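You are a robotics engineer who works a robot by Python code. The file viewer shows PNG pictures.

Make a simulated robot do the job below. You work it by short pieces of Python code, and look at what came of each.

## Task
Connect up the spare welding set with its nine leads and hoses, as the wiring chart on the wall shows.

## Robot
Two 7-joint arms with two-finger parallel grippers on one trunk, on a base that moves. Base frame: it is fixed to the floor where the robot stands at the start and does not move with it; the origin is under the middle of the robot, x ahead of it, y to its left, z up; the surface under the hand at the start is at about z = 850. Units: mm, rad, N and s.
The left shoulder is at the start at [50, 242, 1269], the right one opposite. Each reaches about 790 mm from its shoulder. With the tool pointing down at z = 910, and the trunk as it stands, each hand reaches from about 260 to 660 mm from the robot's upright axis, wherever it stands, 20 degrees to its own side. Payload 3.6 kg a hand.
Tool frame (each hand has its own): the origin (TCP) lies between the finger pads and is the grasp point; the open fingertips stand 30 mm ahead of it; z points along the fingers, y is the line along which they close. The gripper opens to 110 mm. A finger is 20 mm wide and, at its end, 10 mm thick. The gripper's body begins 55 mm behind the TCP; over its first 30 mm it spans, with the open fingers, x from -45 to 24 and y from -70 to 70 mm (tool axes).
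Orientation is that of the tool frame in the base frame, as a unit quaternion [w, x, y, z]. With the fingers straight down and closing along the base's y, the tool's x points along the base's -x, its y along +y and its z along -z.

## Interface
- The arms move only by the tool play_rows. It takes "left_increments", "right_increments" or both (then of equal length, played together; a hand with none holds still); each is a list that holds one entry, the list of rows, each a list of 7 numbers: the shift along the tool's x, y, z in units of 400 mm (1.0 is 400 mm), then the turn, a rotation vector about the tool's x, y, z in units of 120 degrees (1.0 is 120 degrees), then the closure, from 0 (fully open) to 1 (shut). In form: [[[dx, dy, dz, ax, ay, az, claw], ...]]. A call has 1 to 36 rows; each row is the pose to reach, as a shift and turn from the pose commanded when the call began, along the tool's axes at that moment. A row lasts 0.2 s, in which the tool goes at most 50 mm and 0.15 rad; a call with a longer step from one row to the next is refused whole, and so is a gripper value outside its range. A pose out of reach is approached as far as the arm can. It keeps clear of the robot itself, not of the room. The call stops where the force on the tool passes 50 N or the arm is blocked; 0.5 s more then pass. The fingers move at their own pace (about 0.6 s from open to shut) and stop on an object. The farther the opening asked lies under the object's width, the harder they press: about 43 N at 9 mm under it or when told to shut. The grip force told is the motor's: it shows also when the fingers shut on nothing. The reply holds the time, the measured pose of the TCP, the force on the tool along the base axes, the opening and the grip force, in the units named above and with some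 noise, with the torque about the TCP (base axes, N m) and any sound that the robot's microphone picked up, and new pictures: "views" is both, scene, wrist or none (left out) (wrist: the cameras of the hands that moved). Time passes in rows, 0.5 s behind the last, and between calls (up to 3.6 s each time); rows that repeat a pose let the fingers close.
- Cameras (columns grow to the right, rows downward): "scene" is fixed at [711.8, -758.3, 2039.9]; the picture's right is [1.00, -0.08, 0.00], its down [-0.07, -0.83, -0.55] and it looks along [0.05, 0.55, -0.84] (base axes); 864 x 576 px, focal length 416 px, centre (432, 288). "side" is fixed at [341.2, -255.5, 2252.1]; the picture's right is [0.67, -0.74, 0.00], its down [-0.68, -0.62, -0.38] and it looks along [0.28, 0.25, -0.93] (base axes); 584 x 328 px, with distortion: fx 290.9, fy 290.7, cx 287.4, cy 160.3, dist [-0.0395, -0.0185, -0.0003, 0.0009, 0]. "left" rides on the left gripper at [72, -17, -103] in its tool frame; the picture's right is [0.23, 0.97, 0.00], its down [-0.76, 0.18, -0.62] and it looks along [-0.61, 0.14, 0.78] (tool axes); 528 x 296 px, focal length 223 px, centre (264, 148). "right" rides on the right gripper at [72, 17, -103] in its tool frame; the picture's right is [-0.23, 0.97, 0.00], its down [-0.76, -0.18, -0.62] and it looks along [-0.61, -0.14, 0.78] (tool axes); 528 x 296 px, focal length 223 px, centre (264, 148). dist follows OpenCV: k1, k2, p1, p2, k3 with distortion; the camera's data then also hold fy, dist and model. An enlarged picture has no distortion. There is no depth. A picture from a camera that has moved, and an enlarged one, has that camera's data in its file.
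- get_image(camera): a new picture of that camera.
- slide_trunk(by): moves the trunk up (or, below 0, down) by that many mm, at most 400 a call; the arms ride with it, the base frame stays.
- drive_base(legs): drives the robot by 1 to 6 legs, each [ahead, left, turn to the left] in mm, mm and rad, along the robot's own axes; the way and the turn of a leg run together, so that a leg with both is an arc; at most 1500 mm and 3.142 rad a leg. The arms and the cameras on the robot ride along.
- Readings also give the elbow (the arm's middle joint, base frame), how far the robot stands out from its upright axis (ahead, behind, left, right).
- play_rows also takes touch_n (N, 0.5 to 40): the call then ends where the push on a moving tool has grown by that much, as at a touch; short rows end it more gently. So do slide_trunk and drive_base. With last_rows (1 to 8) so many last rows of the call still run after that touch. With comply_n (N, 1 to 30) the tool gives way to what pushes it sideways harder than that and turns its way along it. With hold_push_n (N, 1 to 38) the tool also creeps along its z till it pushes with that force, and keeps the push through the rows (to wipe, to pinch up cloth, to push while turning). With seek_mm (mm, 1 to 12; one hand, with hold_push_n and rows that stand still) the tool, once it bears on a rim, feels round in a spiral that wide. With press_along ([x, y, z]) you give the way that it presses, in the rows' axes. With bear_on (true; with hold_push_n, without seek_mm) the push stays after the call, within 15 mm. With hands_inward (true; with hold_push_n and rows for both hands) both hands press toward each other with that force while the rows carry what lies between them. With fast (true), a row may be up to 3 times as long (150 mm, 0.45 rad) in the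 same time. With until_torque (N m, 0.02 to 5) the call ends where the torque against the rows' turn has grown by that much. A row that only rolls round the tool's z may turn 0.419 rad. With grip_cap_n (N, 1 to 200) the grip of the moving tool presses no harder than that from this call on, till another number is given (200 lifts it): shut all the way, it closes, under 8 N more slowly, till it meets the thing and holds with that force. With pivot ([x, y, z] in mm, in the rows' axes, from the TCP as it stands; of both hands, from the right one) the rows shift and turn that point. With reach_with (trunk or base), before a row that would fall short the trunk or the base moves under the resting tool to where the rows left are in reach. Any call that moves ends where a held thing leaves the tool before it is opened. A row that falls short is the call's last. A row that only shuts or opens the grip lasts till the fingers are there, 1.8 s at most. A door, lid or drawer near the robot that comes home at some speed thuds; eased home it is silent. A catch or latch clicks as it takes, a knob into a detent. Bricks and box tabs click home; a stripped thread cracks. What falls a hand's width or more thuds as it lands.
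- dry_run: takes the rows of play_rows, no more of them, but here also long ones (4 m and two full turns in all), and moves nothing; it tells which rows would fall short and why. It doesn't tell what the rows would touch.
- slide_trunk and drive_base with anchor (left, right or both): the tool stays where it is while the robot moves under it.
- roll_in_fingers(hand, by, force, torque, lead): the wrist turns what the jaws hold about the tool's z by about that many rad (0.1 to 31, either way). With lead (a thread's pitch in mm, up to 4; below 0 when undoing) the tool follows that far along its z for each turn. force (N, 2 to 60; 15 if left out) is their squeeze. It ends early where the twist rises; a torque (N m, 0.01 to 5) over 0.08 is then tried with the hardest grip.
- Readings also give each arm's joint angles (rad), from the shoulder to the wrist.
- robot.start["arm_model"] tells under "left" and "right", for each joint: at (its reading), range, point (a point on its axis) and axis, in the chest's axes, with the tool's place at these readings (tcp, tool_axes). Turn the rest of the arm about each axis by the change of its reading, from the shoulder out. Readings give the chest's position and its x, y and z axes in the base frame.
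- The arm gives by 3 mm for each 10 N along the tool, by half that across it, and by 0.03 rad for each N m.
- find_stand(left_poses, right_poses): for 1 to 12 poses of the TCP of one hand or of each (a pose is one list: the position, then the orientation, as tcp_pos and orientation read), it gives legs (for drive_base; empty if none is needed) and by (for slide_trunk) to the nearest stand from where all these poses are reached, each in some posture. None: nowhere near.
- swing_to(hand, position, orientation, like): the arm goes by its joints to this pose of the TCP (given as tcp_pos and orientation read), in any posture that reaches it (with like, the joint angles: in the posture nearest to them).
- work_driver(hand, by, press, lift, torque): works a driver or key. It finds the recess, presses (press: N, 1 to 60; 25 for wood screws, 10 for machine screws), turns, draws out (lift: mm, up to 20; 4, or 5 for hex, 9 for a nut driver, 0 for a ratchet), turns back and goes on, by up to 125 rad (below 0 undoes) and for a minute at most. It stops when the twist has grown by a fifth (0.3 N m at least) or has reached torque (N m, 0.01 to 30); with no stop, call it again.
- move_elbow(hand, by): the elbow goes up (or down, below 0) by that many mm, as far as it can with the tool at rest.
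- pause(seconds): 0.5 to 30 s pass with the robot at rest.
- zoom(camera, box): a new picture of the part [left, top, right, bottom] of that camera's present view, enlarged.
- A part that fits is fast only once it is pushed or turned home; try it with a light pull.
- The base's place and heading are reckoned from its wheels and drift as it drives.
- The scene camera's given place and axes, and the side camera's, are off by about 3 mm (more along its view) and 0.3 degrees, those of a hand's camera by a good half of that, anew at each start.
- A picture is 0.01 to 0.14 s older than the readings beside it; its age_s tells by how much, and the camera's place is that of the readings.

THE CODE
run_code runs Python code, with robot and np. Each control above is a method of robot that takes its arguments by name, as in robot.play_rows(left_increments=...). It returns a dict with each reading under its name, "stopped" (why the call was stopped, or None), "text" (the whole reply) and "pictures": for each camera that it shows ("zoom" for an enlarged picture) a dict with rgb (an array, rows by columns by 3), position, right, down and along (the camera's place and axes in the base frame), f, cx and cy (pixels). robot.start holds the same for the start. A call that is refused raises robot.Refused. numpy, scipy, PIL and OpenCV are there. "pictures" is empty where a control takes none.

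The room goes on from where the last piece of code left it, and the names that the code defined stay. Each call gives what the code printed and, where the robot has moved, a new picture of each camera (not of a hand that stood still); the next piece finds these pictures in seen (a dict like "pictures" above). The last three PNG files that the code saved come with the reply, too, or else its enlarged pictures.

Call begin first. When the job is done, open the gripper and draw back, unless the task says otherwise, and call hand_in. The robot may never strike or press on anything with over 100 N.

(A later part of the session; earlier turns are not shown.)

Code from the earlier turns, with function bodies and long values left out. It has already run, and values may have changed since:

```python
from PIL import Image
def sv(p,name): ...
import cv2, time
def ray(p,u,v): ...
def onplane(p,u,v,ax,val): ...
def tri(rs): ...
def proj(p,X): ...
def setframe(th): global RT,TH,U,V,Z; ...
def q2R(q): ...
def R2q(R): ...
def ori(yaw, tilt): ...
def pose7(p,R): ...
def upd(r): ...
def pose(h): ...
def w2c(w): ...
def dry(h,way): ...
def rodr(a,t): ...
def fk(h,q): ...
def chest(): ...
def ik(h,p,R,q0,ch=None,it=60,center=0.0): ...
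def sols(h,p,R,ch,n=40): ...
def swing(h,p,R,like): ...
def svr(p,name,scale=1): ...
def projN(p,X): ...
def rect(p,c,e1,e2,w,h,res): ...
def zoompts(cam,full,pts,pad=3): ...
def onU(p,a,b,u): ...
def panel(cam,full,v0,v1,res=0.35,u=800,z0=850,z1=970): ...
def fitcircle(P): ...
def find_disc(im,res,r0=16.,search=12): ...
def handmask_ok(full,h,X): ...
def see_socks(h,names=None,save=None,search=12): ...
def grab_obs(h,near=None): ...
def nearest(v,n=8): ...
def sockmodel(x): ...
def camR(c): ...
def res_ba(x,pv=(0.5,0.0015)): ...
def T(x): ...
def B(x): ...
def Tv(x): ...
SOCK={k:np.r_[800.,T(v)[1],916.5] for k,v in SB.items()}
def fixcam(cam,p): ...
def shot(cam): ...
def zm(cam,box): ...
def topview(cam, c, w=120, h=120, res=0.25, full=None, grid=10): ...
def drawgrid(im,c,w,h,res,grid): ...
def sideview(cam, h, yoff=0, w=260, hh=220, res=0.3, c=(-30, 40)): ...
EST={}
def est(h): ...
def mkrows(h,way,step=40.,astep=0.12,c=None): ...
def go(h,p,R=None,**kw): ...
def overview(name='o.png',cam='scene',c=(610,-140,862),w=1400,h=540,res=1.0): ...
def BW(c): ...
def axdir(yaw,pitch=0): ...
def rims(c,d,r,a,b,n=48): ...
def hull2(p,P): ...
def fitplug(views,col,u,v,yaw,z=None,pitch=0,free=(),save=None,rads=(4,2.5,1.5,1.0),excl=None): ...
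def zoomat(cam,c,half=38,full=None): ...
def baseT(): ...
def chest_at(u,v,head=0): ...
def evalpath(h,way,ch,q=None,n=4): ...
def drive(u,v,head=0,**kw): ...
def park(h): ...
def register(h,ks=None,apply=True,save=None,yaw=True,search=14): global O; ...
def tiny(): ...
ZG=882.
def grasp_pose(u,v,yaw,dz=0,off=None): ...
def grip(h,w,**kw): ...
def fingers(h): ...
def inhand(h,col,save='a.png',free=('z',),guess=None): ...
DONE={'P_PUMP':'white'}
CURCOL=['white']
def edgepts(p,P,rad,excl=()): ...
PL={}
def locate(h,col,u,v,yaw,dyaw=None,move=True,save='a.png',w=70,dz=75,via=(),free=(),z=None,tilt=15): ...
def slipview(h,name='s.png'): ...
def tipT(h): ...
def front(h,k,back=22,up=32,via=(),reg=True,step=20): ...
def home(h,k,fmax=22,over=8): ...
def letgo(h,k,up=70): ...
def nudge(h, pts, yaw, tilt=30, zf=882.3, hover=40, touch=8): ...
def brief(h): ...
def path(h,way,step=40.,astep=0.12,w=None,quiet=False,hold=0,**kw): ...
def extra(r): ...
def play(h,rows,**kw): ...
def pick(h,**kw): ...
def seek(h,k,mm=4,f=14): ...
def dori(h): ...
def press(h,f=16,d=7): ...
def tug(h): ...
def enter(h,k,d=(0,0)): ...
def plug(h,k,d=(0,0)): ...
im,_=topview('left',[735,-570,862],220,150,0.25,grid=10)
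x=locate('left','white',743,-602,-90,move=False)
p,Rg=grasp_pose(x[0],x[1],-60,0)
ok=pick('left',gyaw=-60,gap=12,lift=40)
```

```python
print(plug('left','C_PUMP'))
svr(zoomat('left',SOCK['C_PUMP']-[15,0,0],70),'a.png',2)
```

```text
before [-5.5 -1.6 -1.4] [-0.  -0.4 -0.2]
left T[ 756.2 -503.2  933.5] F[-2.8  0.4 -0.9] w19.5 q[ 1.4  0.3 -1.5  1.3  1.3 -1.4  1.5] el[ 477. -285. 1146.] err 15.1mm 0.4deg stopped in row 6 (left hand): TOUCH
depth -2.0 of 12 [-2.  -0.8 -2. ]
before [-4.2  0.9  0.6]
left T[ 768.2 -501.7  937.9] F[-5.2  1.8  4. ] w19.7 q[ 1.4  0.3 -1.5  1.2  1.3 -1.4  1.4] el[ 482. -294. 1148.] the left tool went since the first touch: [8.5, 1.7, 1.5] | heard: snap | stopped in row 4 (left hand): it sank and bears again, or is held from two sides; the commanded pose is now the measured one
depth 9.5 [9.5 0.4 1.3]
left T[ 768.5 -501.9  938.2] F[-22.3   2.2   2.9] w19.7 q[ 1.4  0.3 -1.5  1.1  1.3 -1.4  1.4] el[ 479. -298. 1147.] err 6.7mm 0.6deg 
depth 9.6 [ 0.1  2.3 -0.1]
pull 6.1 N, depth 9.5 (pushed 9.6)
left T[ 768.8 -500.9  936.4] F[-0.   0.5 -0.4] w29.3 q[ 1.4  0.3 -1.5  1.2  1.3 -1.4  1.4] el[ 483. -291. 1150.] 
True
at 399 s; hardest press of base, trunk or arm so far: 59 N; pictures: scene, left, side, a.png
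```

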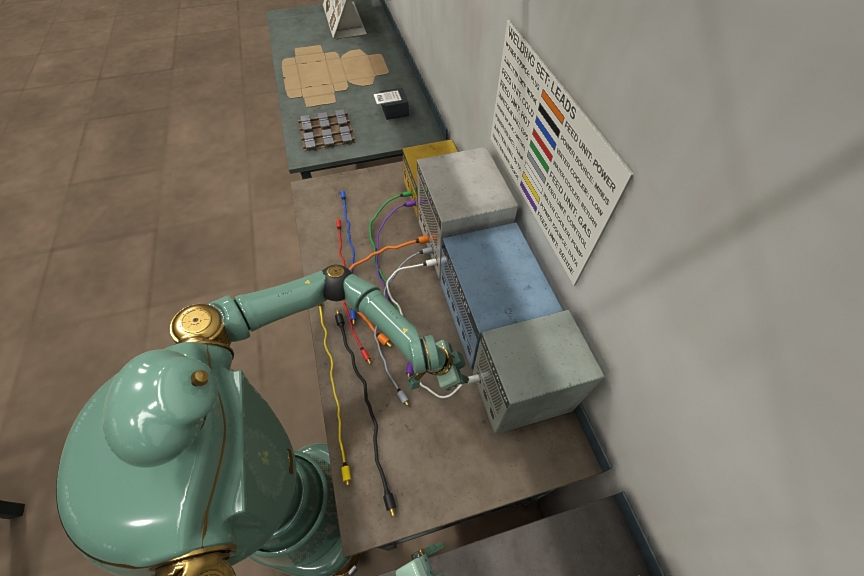

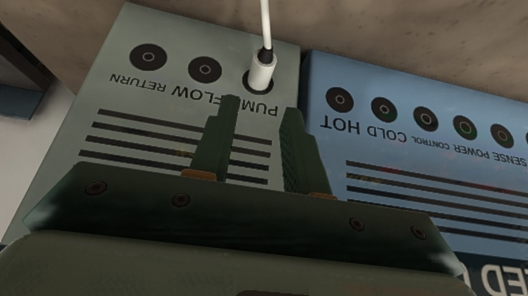

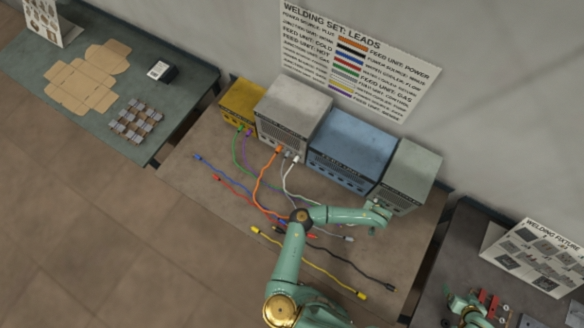

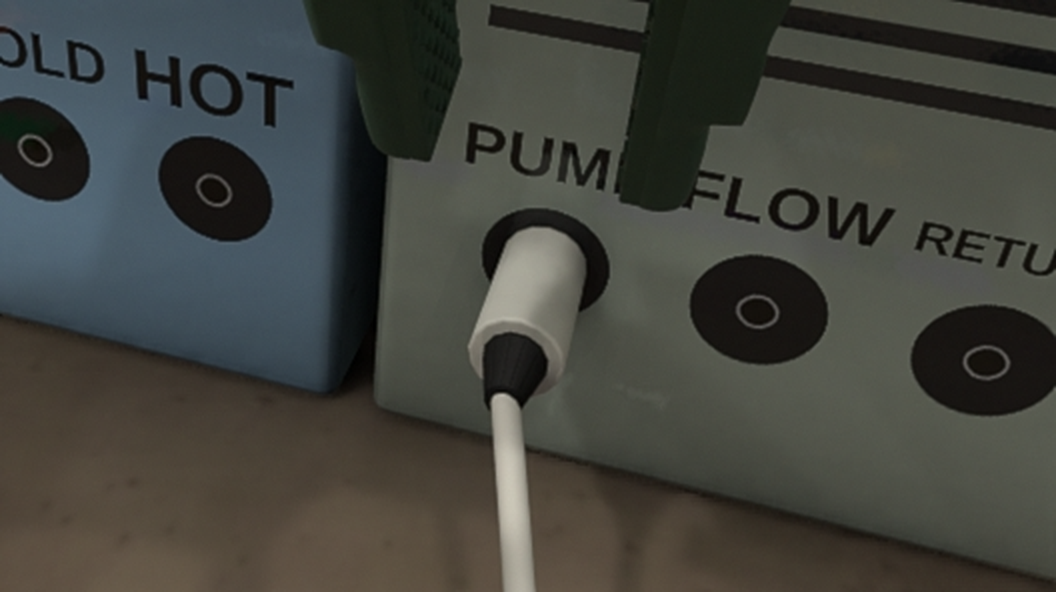

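```python
go('left',B([640,-400,1080]),ori(-10,30),w=100,quiet=True)
park('left'); drive(125,-380)
go('left',B([660,-250,1010]),ori(0,35),w=110,quiet=True)
register('left',[n for n in nearest(-260,7) if n not in DONE],search=20)
go('left',B([640,-360,1080]),ori(0,-5),w=110,quiet=True)
im,_=topview('left',[625,-380,860],400,200,0.35,grid=20); Image.fromarray(im).save('a.png')
overview('b.png',w=1401);
```

```text
base [ 124.8 -378.6    0. ] -0.83  
register left n=5 du 2.03 dv -1.88 dyaw -0.31 dz 1.04 rms 0.38
at 408 s; hardest press of base, trunk or arm so far: 59 N; pictures: scene, right, left, side, a.png, b.png
```

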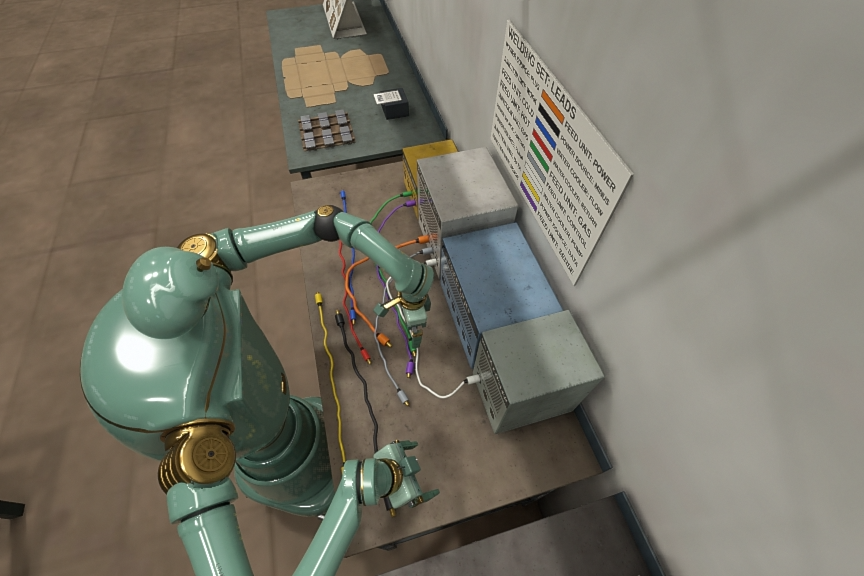

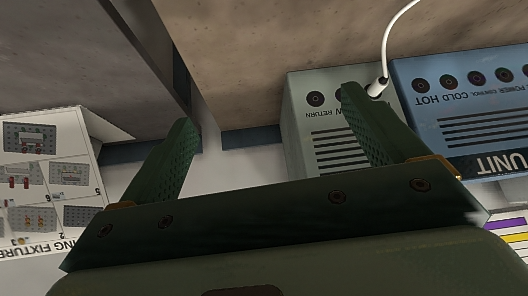

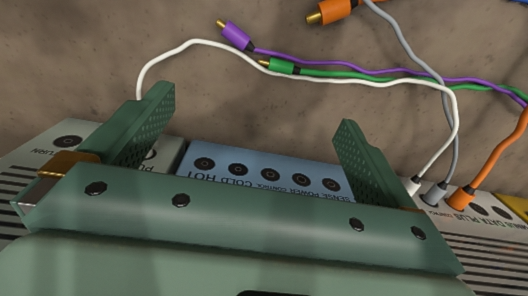

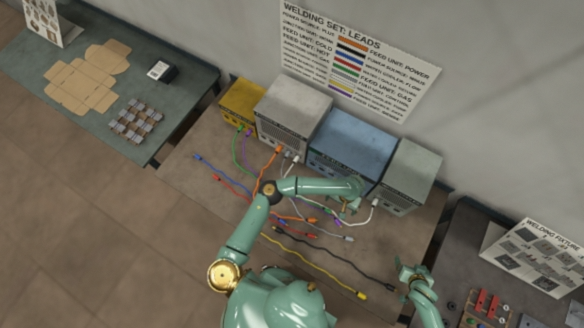

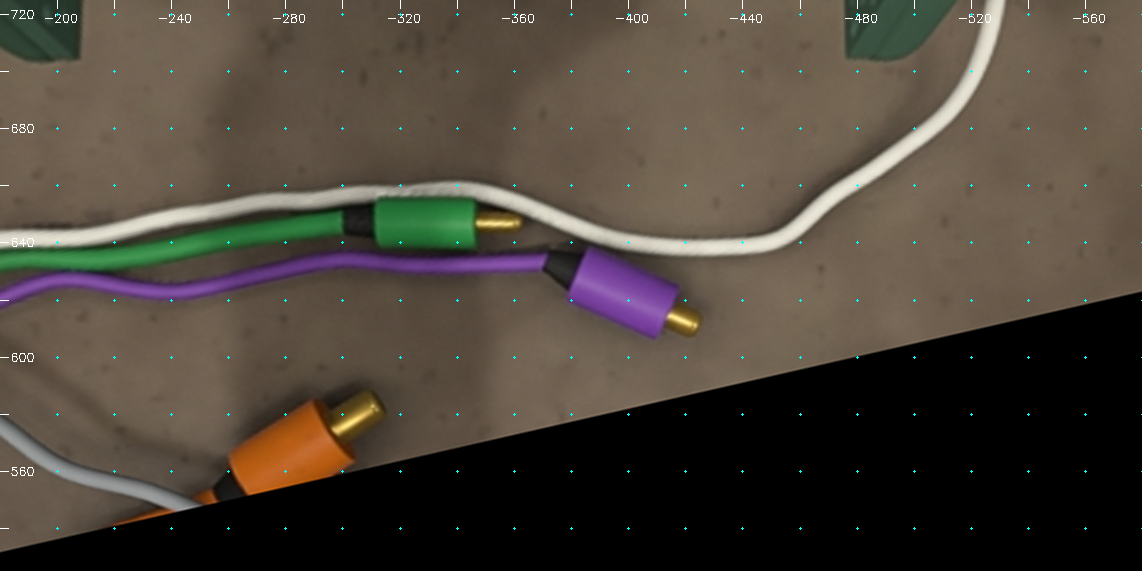

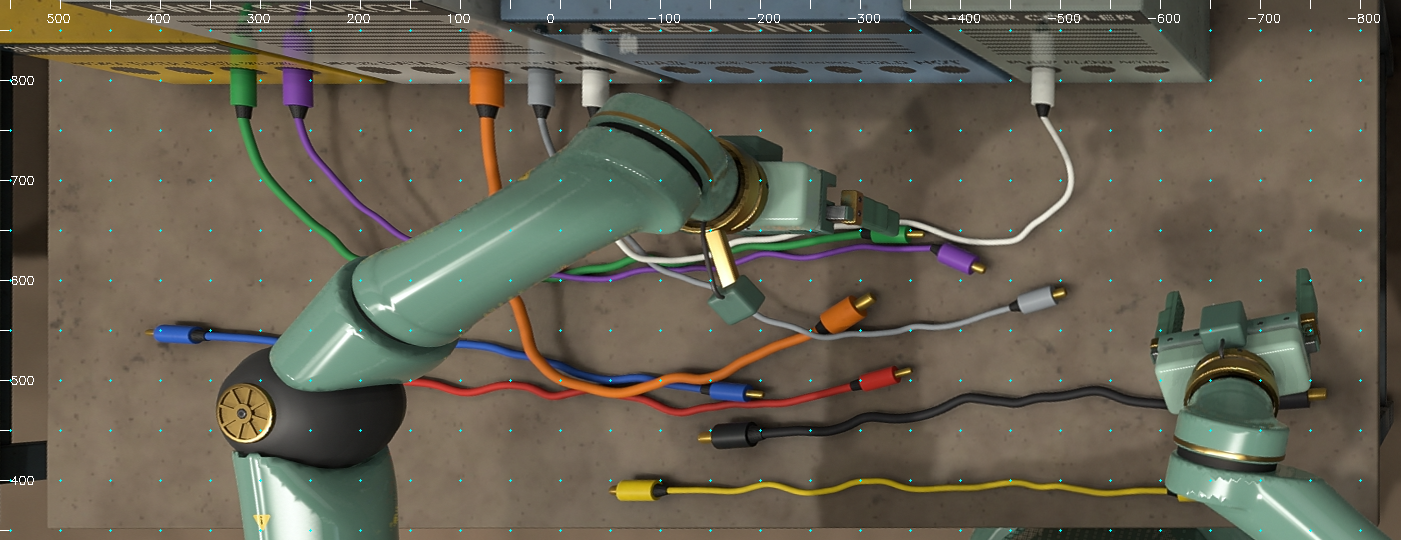

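```python
go('left',B([630,-420,1000]),ori(-60,25),w=0,quiet=True)
print(nudge('left',[(620,-446),(668,-432),(690,-385)],-85,hover=45))
go('left',B([620,-340,1020]),ori(-40,0),w=110,quiet=True)
im,_=topview('left',[640,-370,860],260,170,0.25,grid=10); Image.fromarray(im).save('a.png')
```

```text
True
at 423 s; hardest press of base, trunk or arm so far: 59 N; pictures: scene, left, side, a.png
```

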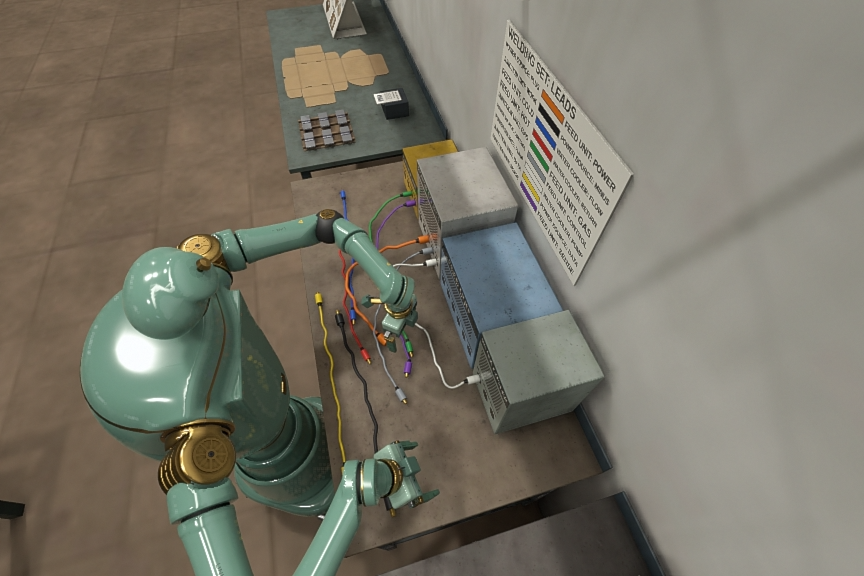

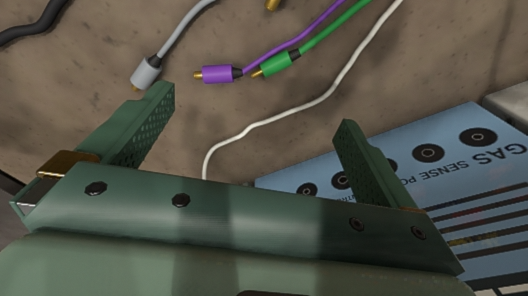

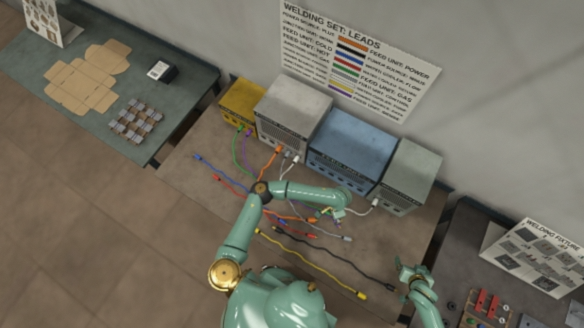

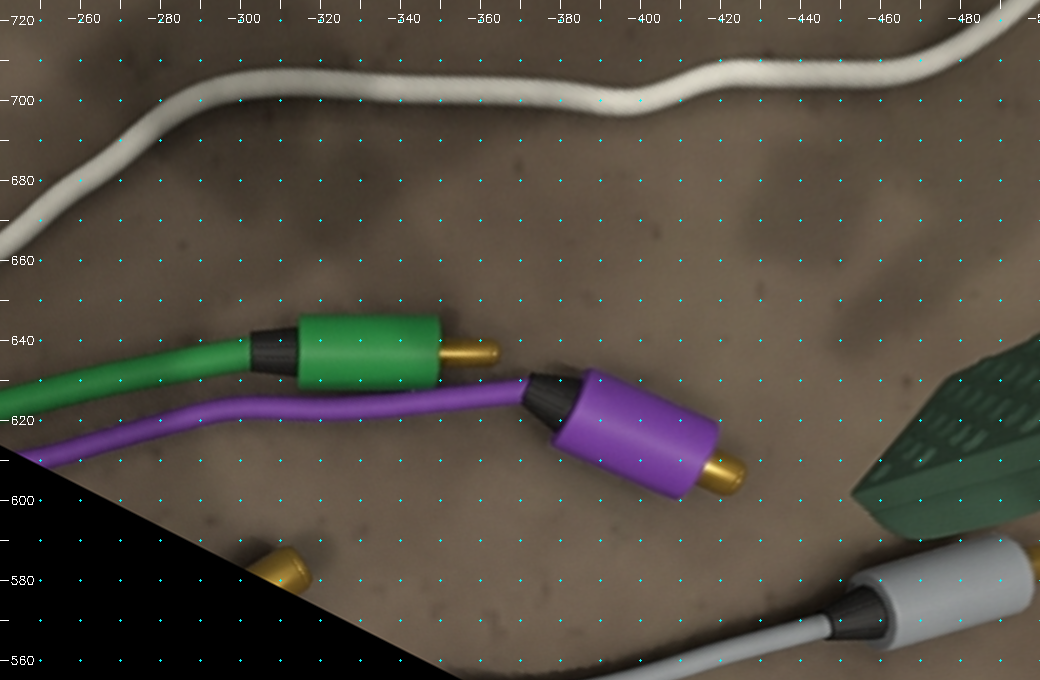

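```python
print(nudge('left',[(647,-380),(617,-378),(615,-345)],-88,hover=45))
x=locate('left','green',637,-332,-90,dz=85)
im,_=topview('left',[620,-360,858],240,150,0.25,grid=10); Image.fromarray(im).save('b.png')
```

```text
True
plug green [ 634.9 -329.2  861.4  -90.3   -0. ] rms 0.43
at 435 s; hardest press of base, trunk or arm so far: 59 N; pictures: scene, left, side, a.png, b.png
```

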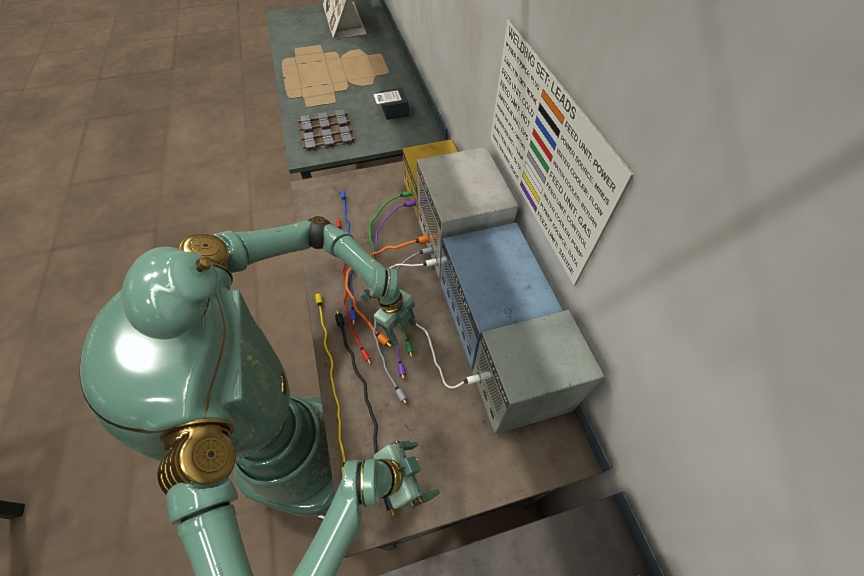

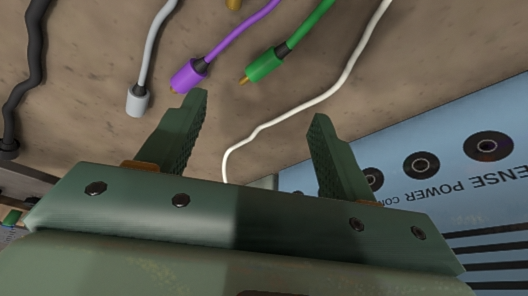

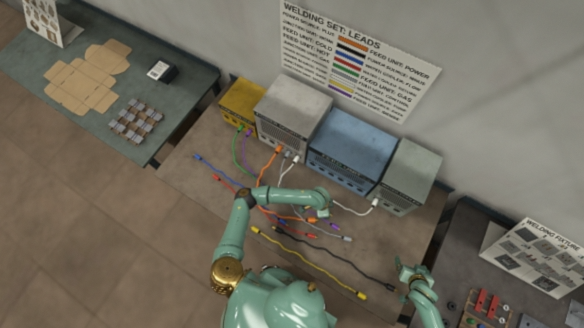

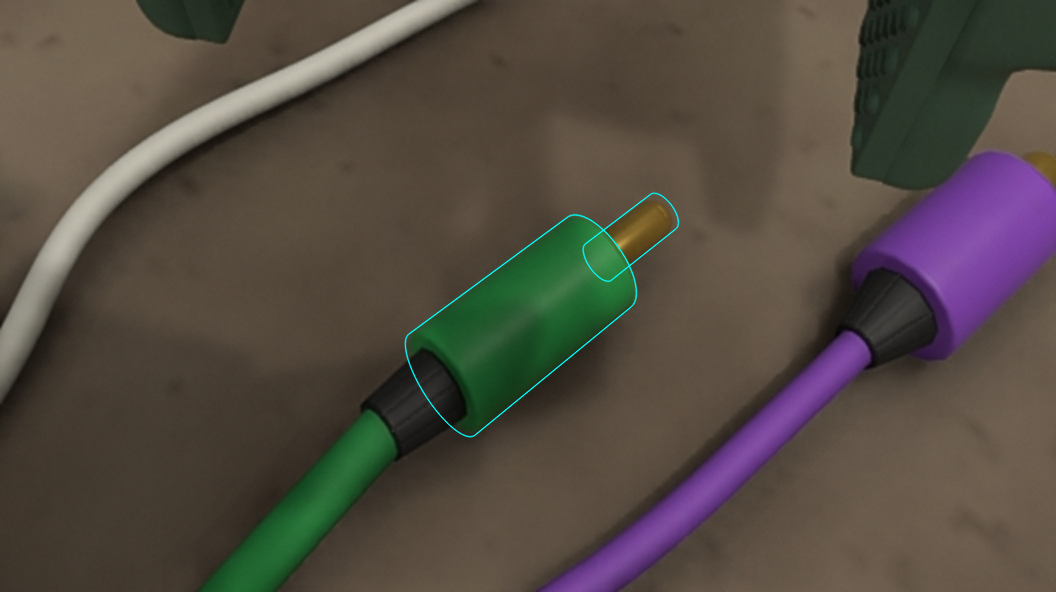

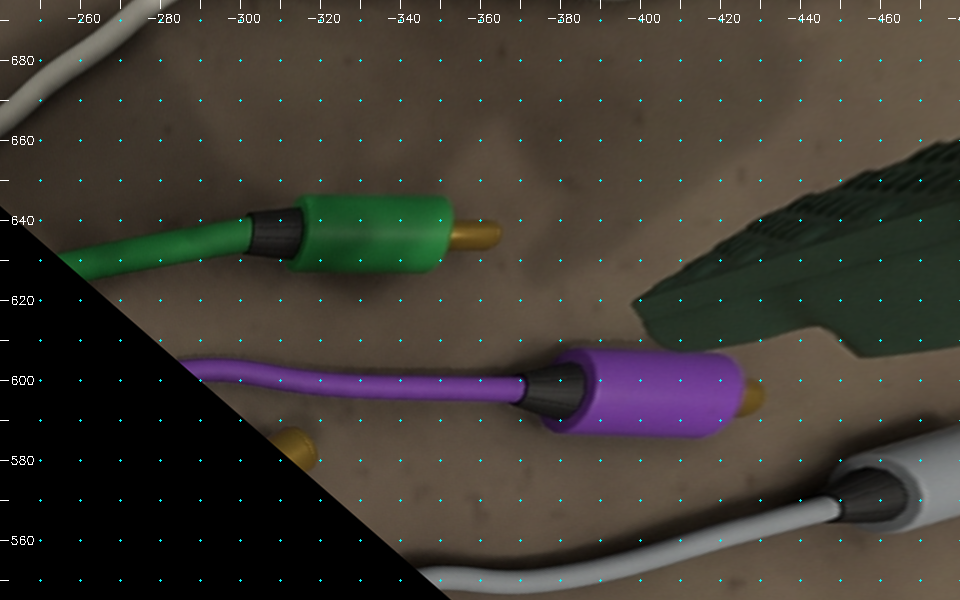

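```python
ok=pick('left',gap=11,lift=50)
if ok:
    front('left','F_GAS',via=[(B([670,-280,965]),ori(-55,30)),(B([715,-200,975]),ori(-15,30))],up=36,step=16); print(brief('left'))
    slipview('left'); overview('b.png',w=1401)
```

```text
left T[ 635.2 -317.5  881. ] F[-1.5  0.7  1.9] w28.8 q[ 1.   0.4 -1.   1.4  1.7 -1.5 -0.4] el[ 419.  -31. 1049.] err 3.0mm 0.2deg stopped in row 9 (left hand): TOUCH
left T[ 634.2 -317.2  882.3] F[-0.2 -0.2  0.9] w16.4 q[ 1.   0.4 -1.   1.4  1.7 -1.5 -0.4] el[ 415.  -31. 1051.] 
touch z 881.0 tip [ 45.    0.  -20.3]
register left n=3 du -0.58 dv 0.24 dyaw 0.02 dz -0.51 rms 0.16
left T[ 733.2 -153.6  972.5] F[ 0.3 -0.3  0.4] w16.5 q[ 1.1  0.7 -1.   1.6  1.2 -1.6  1.3] el[ 416.   31. 1101.]
at 448 s; hardest press of base, trunk or arm so far: 59 N; pictures: scene, left, side, s.png, b.png
```

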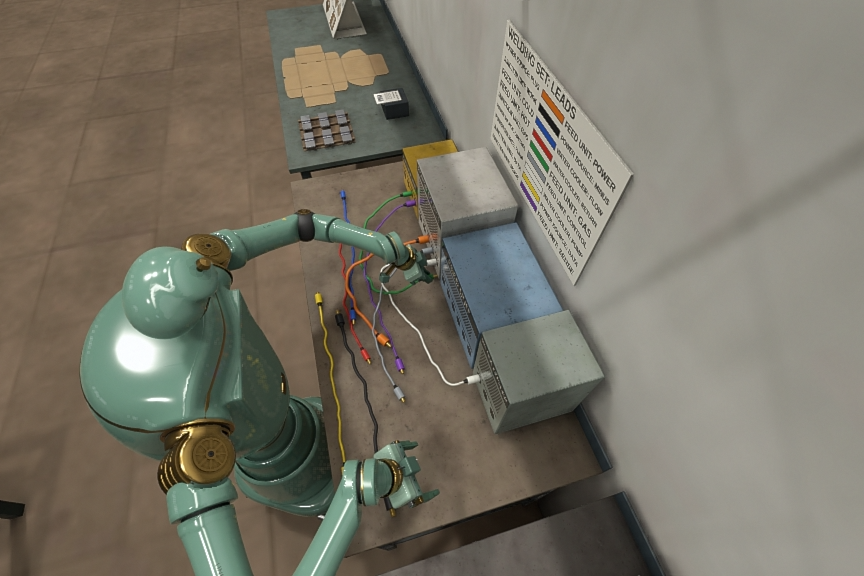

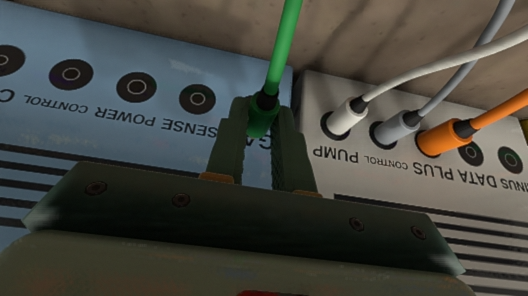

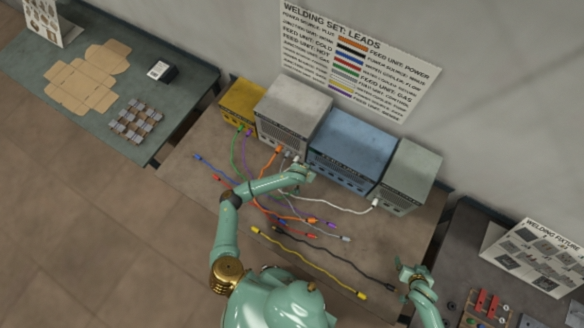

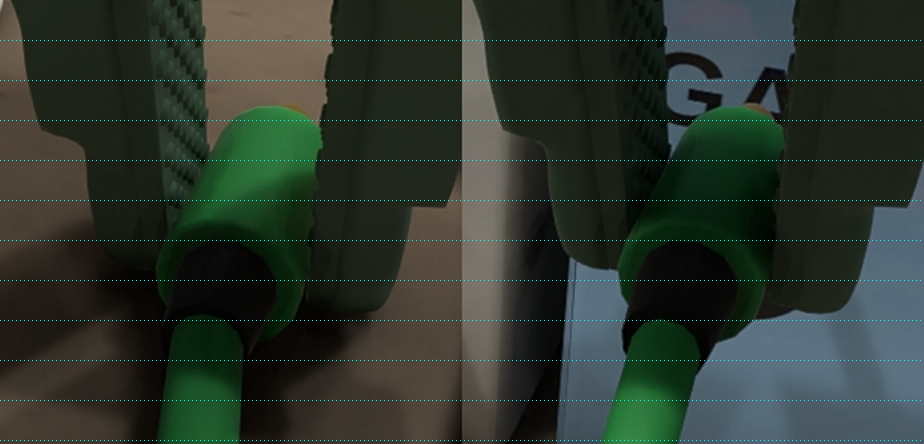

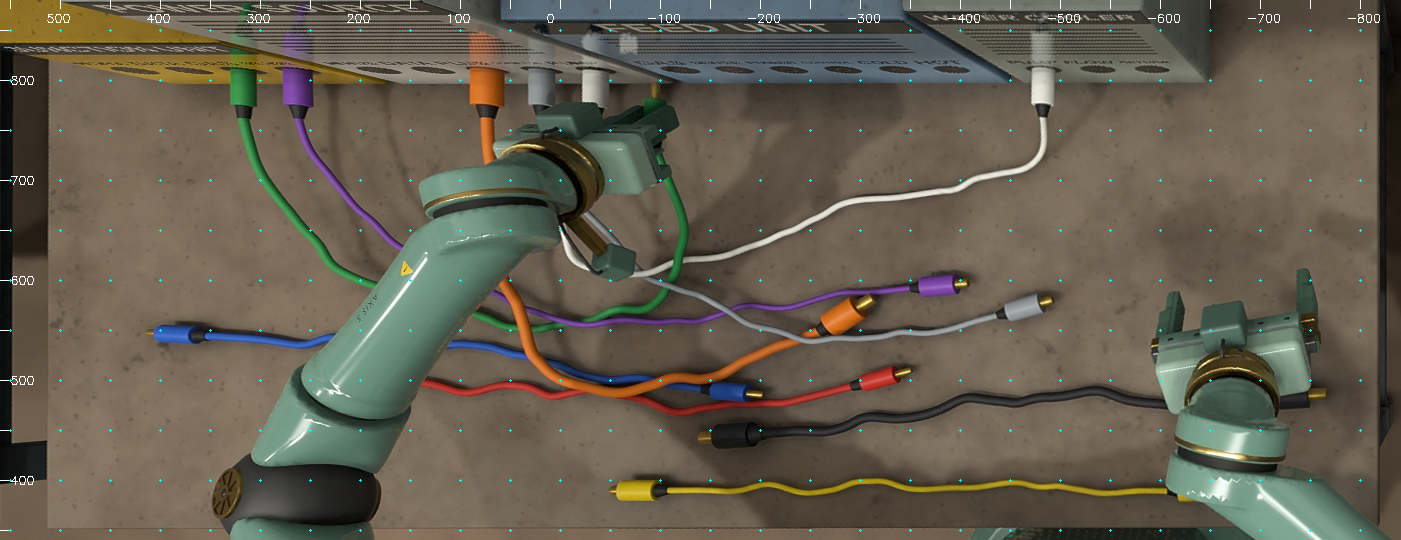

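```python
ok=plug('left','F_GAS',d=(0,0.7)); print(ok)
svr(zoomat('left',SOCK['F_GAS']-[15,0,0],70),'c.png',2)
def elbow(h,by):
    e=est(h); r=upd(robot.move_elbow(hand=h,by=by)); EST[h]=e; print(brief(h),extra(r))
if ok:
    go('left',B([650,-280,1010]),ori(-30,20),quiet=True); elbow('left',60)
    x=locate('left','purple',595,-383,-88,dz=85)
    im,_=topview('left',[585,-370,858],240,150,0.25,grid=10); Image.fromarray(im).save('b.png')
```

```text
before [-3.9 -0.4 -0.7] [-0.   0.1  0.1]
left T[ 764.2 -154.5  938.4] F[-1.4  1.6  0.3] w16.5 q[ 1.1  0.6 -1.   1.4  1.2 -1.5  1.1] el[ 428.    5. 1090.] err 7.8mm 0.5deg stopped in row 14 (left hand): TOUCH
depth 9.1 of 16 [9.1 0.2 1.3]
left T[ 769.5 -153.4  937.7] F[-9.7  2.1  1.5] w16.4 q[ 1.1  0.5 -1.   1.3  1.2 -1.5  1.1] el[ 431.   -2. 1093.] err 9.6mm 0.4deg heard: snap | stopped in row 19 (left hand): TOUCH
depth 14.4 of 16
left T[ 769.2 -153.2  937.3] F[ 6.   2.4 -0.8] w16.4 q[ 1.1  0.6 -1.   1.4  1.2 -1.5  1.1] el[ 425.    2. 1088.] err 4.1mm 0.9deg 
pull 6.0 N, depth 14.4 (pushed 14.4)
left T[ 770.8 -153.6  937.7] F[-0.5 -0.6 -0.4] w25.5 q[ 1.1  0.6 -1.   1.3  1.2 -1.5  1.1] el[ 431.   -2. 1092.] 
True
left T[ 650.4 -281.2 1010.1] F[ 0.6 -0.7 -0.2] w25.5 q[ 1.5  0.6 -1.4  1.8  1.7 -1.6  1.1] el[ 457.    6. 1179.] 
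plug purple [ 581.7 -375.9  863.   -81.3    0. ] rms 0.63
at 470 s; hardest press of base, trunk or arm so far: 59 N; pictures: scene, left, side, c.png, a.png, b.png
```

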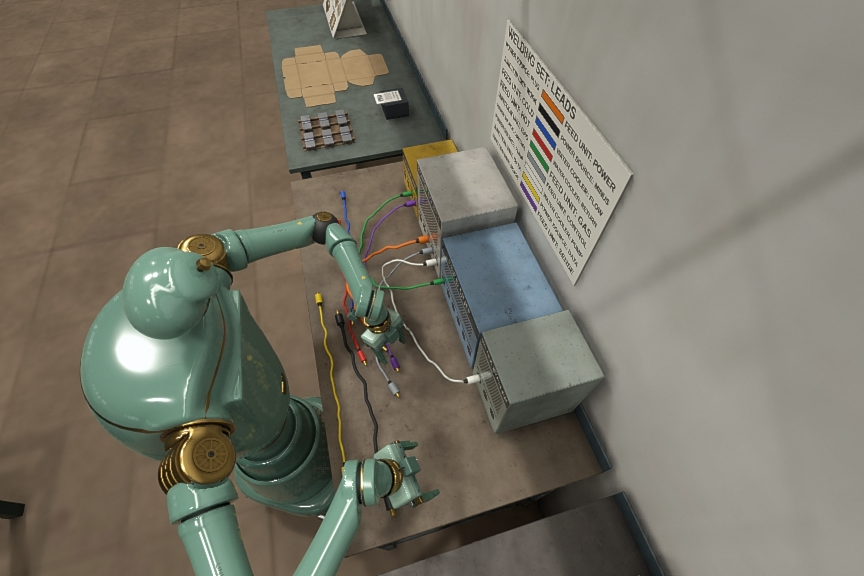

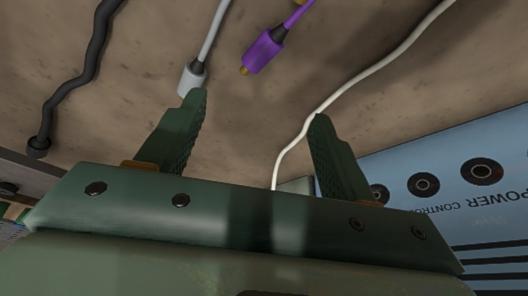

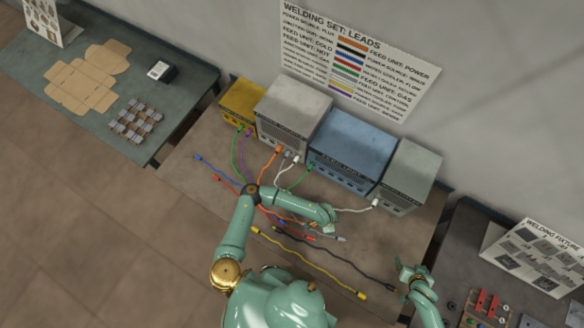

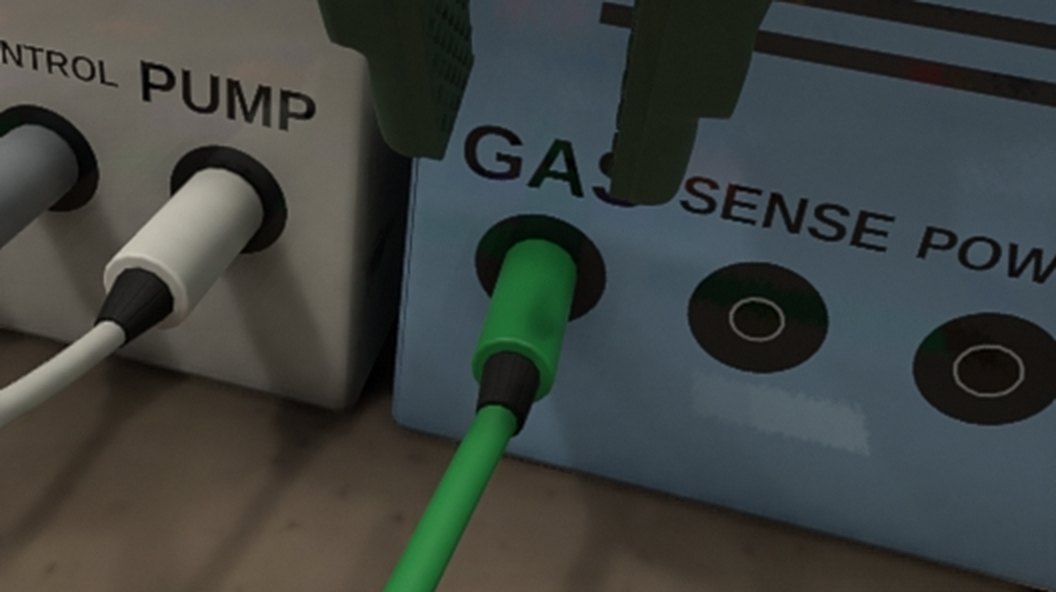

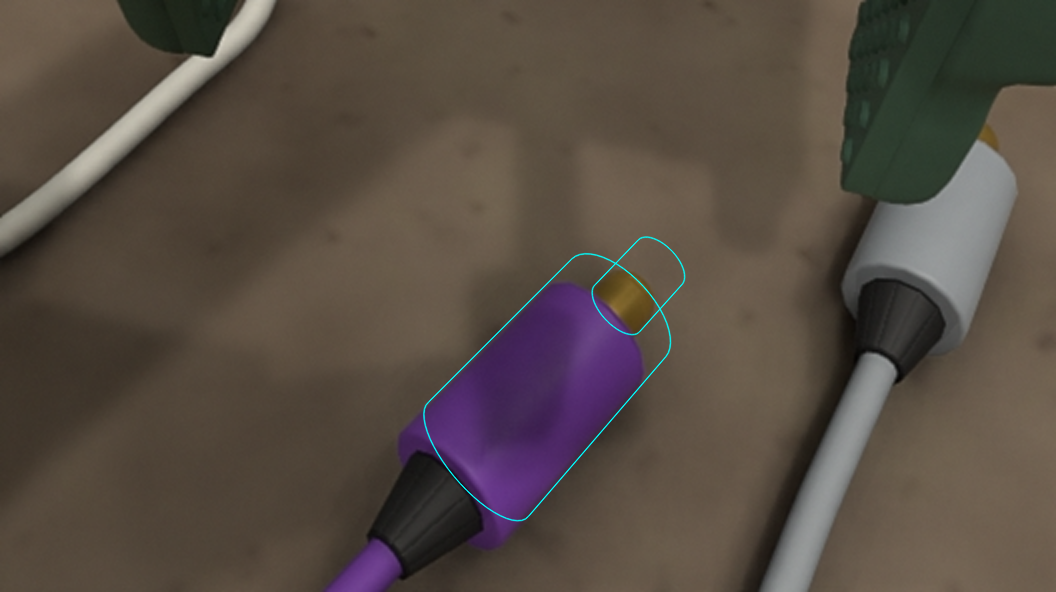

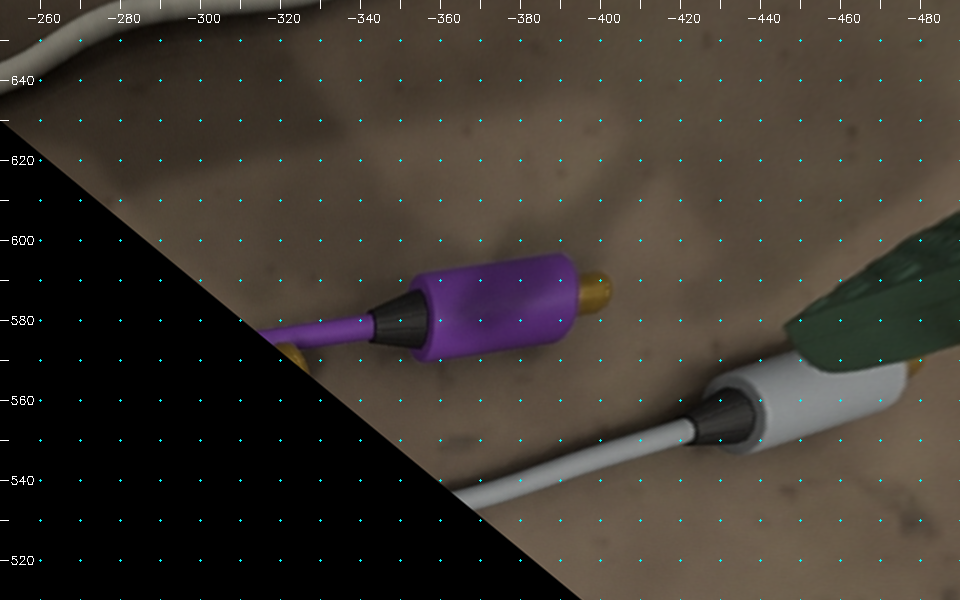

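```python
def edgescore(p,x):
    if CURCOL[0] in('white','grey','black'): g=np.sqrt(p['rgb'].astype(np.float32)+4)
    else: g=cv2.cvtColor(np.ascontiguousarray(p['rgb']),cv2.COLOR_RGB2LAB).astype(np.float32)*np.float32([0.25,1,1])
    poly,eq=hull2(p,rims(B(x[:3]),axdir(x[3],x[4]),x[5],-x[6]/2,x[6]/2)); pl_=np.r_[poly,poly[:1]]; sl=np.linalg.norm(np.diff(pl_,axis=0),axis=1); cs=np.r_[0,np.cumsum(sl)]
    s=np.linspace(0,cs[-1],160,endpoint=False); i=np.searchsorted(cs,s,'right')-1
    tg=(pl_[i+1]-pl_[i])/sl[i][:,None]; pt=pl_[i]+tg*(s-cs[i])[:,None]; nr=np.c_[tg[:,1],-tg[:,0]]
    Q=(pt[:,None]+nr[:,None]*np.array([-2.5,2.5])[None,:,None]-0.5).astype(np.float32); pr_=cv2.remap(cv2.GaussianBlur(g,(0,0),0.8),Q[...,0],Q[...,1],cv2.INTER_LINEAR,borderMode=cv2.BORDER_REPLICATE)
    return float(np.sqrt(np.linalg.norm(pr_[:,0]-pr_[:,1],axis=1)).mean())
def locate(h,col,u,v,yaw,dyaw=None,move=True,save='a.png',w=70,dz=85,via=(),free=(),z=None,tilt=15):
    CURCOL[0]=col
    if move:
        if dyaw is None: dyaw=-np.sign(yaw)*min(35,abs(yaw))
        y2=yaw+dyaw; path(h,list(via)+[(B([u,v,ZG+dz])-axdir(y2)*25,ori(y2,tilt))],w=w,step=30,astep=0.11,quiet=True)
    vw=zoomat(h,[u,v,863],50); best=None; ex=fingers(h)
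    for du,dv in((0,0),(7,0),(-7,0),(0,7),(0,-7)):
        x,e=fitplug([vw],col,u+du,v+dv,yaw,z=z,rads=(7,4,2),excl=ex,free=free); s_=edgescore(vw,x)
        if best is None or s_>best[1]: best=(x,s_)
    for da in(-5,5):
        x=best[0]; d=Tv(axdir(x[3]))*da; x,e=fitplug([vw],col,x[0]+d[0],x[1]+d[1],x[3],z=z,rads=(3,2),excl=ex,free=free); s_=edgescore(vw,x)
        if s_>best[1]: best=(x,s_)
    x=best[0]; x,e=fitplug([vw],col,x[0],x[1],x[3],z=z,rads=(2,1.2),save=save,excl=ex,free=free)
    print('plug',col,x[:5].round(1),'rms %.2f'%e); PL[h]=(col,x); return x
x=locate('left','purple',581,-371,-82,move=False)
ok=abs(x[1]+371)<3 and pick('left',gap=11,lift=50)
if ok:
    front('left','F_SENSE',via=[(B([630,-340,965]),ori(-55,30)),(B([705,-250,975]),ori(-15,30))],up=36,step=16); print(brief('left'))
    slipview('left'); overview('b.png',w=1401)
```

```text
plug purple [ 580.7 -369.1  863.   -81.2   -0. ] rms 0.70
left T[ 579.5 -356.2  881.4] F[-0.1  0.2  1.3] w32.3 q[ 1.1  0.5 -1.4  1.7  1.5 -1.2  0. ] el[ 426.  -12. 1073.] err 3.5mm 0.1deg stopped in row 8 (left hand): TOUCH
left T[ 578.4 -356.3  881.7] F[ 0.2  0.6 -0.1] w19.0 q[ 1.1  0.5 -1.4  1.7  1.5 -1.2  0. ] el[ 423.  -10. 1073.] 
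touch z 881.4 tip [ 42.    0.  -17.7]
register left n=3 du -0.29 dv -1.24 dyaw -0.00 dz 0.26 rms 0.10
left T[ 735.4 -203.8  971.8] F[-0.8 -0.   0.7] w19.4 q[ 1.3  0.6 -1.3  1.6  1.3 -1.5  1.4] el[ 442.    8. 1133.]
at 483 s; hardest press of base, trunk or arm so far: 59 N; pictures: scene, left, side, a.png, s.png, b.png
```

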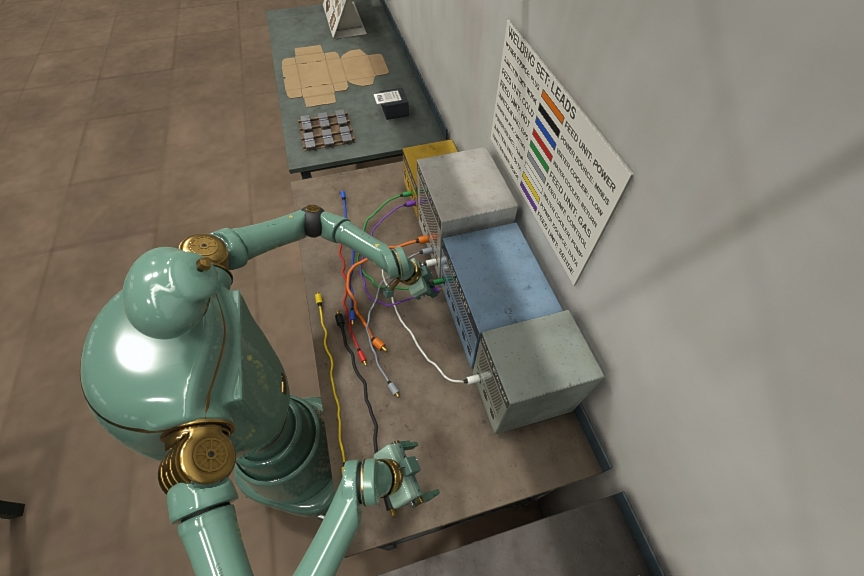

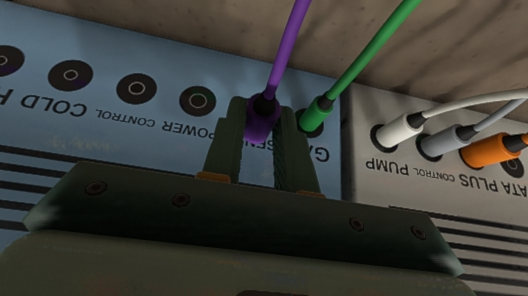

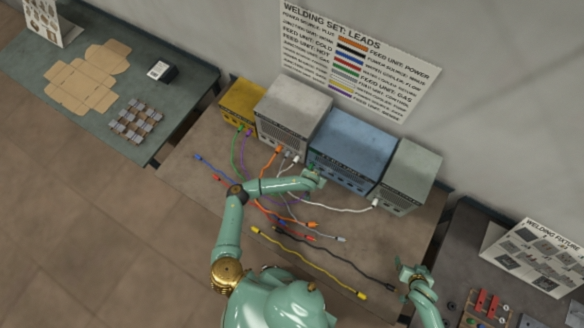

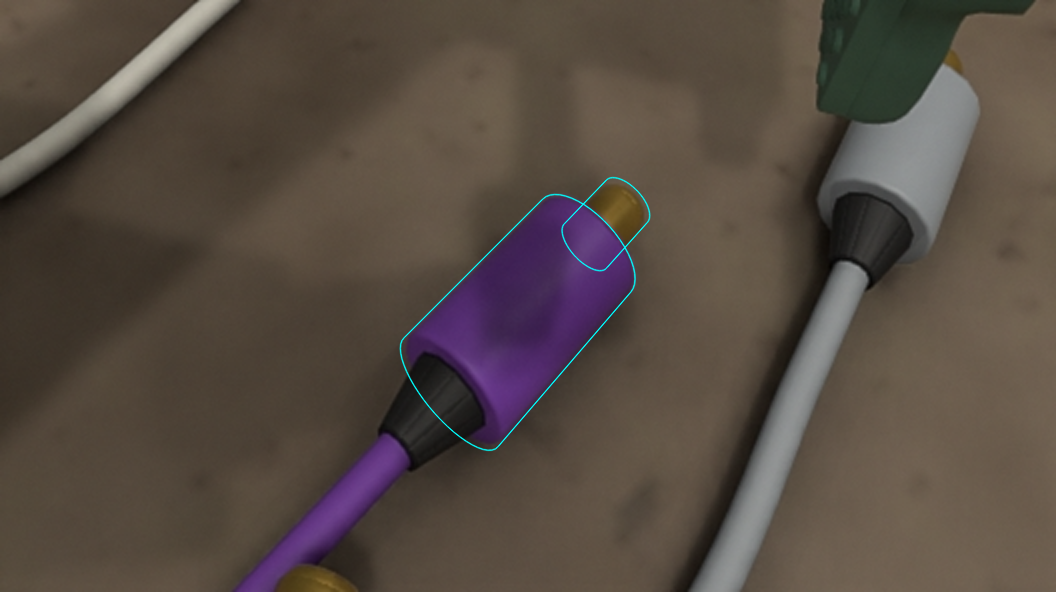

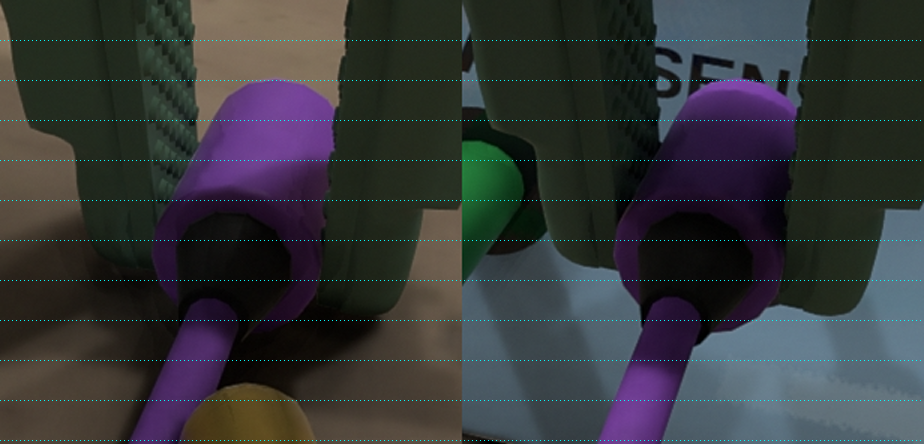

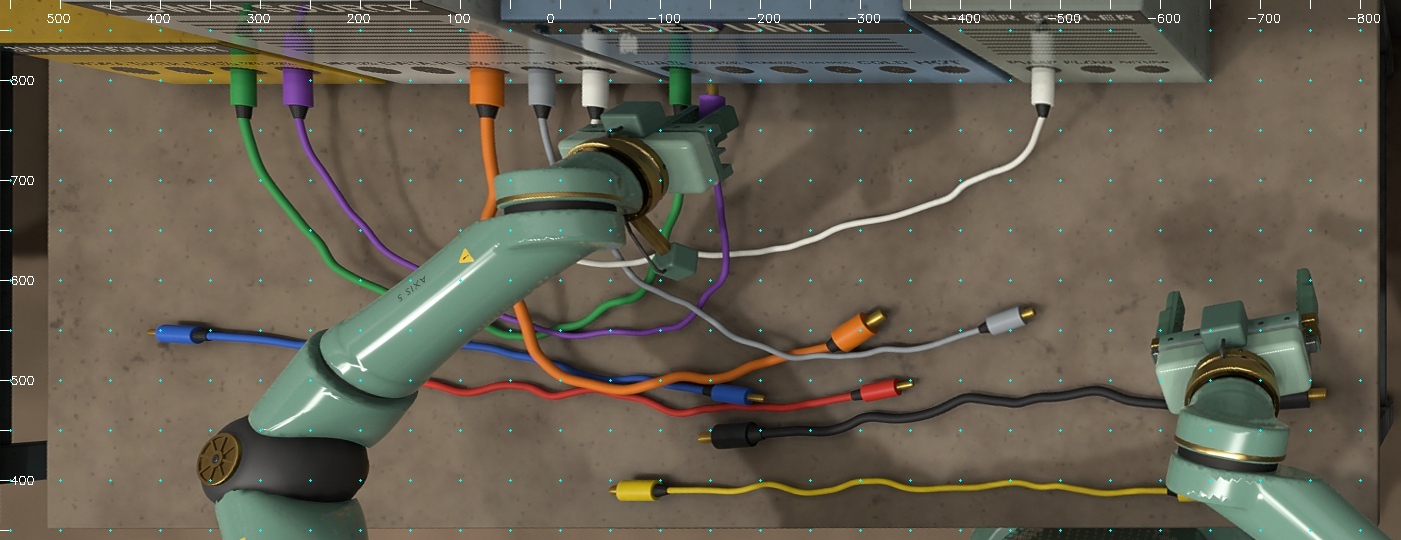

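```python
ok=plug('left','F_SENSE',d=(0,0.6)); print(ok)
svr(zoomat('left',SOCK['F_SENSE']-[15,0,0],70),'c.png',2)
if ok:
    x=locate('left','orange',549,-293,-60,via=[(B([640,-250,1020]),ori(-15,22))],w=80,dz=90)
    im,_=topview('left',[540,-310,860],240,150,0.25,grid=10); Image.fromarray(im).save('b.png')
```

```text
before [-4.3  0.8  0.7] [ 0.   0.1 -0. ]
left T[ 756.1 -207.6  936.2] F[-1.9 -0.6 -0.4] w18.9 q[ 1.2  0.5 -1.3  1.4  1.2 -1.4  1.3] el[ 449.  -10. 1118.] err 14.9mm 0.4deg stopped in row 6 (left hand): TOUCH
depth -1.8 of 12 [-1.8 -1.3  1.4]
before [-3.1  1.  -0.3]
left T[ 768.7 -203.8  938.6] F[-5.4  1.2  1.4] w19.3 q[ 1.3  0.5 -1.3  1.3  1.3 -1.5  1.3] el[ 459.  -27. 1124.] the left tool went since the first touch: [7.2, 1.2, 2.0] | heard: snap | stopped in row 4 (left hand): it sank and bears again, or is held from two sides; the commanded pose is now the measured one
depth 9.5 [9.5 3.  1. ]
left T[ 769.1 -203.8  939. ] F[-9.4  2.2  2.7] w19.3 q[ 1.3  0.5 -1.3  1.3  1.3 -1.5  1.2] el[ 460.  -32. 1127.] err 6.7mm 0.5deg stopped in row 9 (left hand): TOUCH
depth 9.6 [0.9 4.  0.2]
pull 4.1 N, depth 9.5 (pushed 9.6)
left T[ 769.3 -205.1  937.1] F[ 0.6 -0.1  0.1] w29.0 q[ 1.3  0.5 -1.3  1.3  1.3 -1.5  1.3] el[ 460.  -28. 1122.] 
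True
plug orange [ 547.2 -295.   865.4  -57.6   -0. ] rms 0.43
at 507 s; hardest press of base, trunk or arm so far: 59 N; pictures: scene, left, side, c.png, a.png, b.png
```

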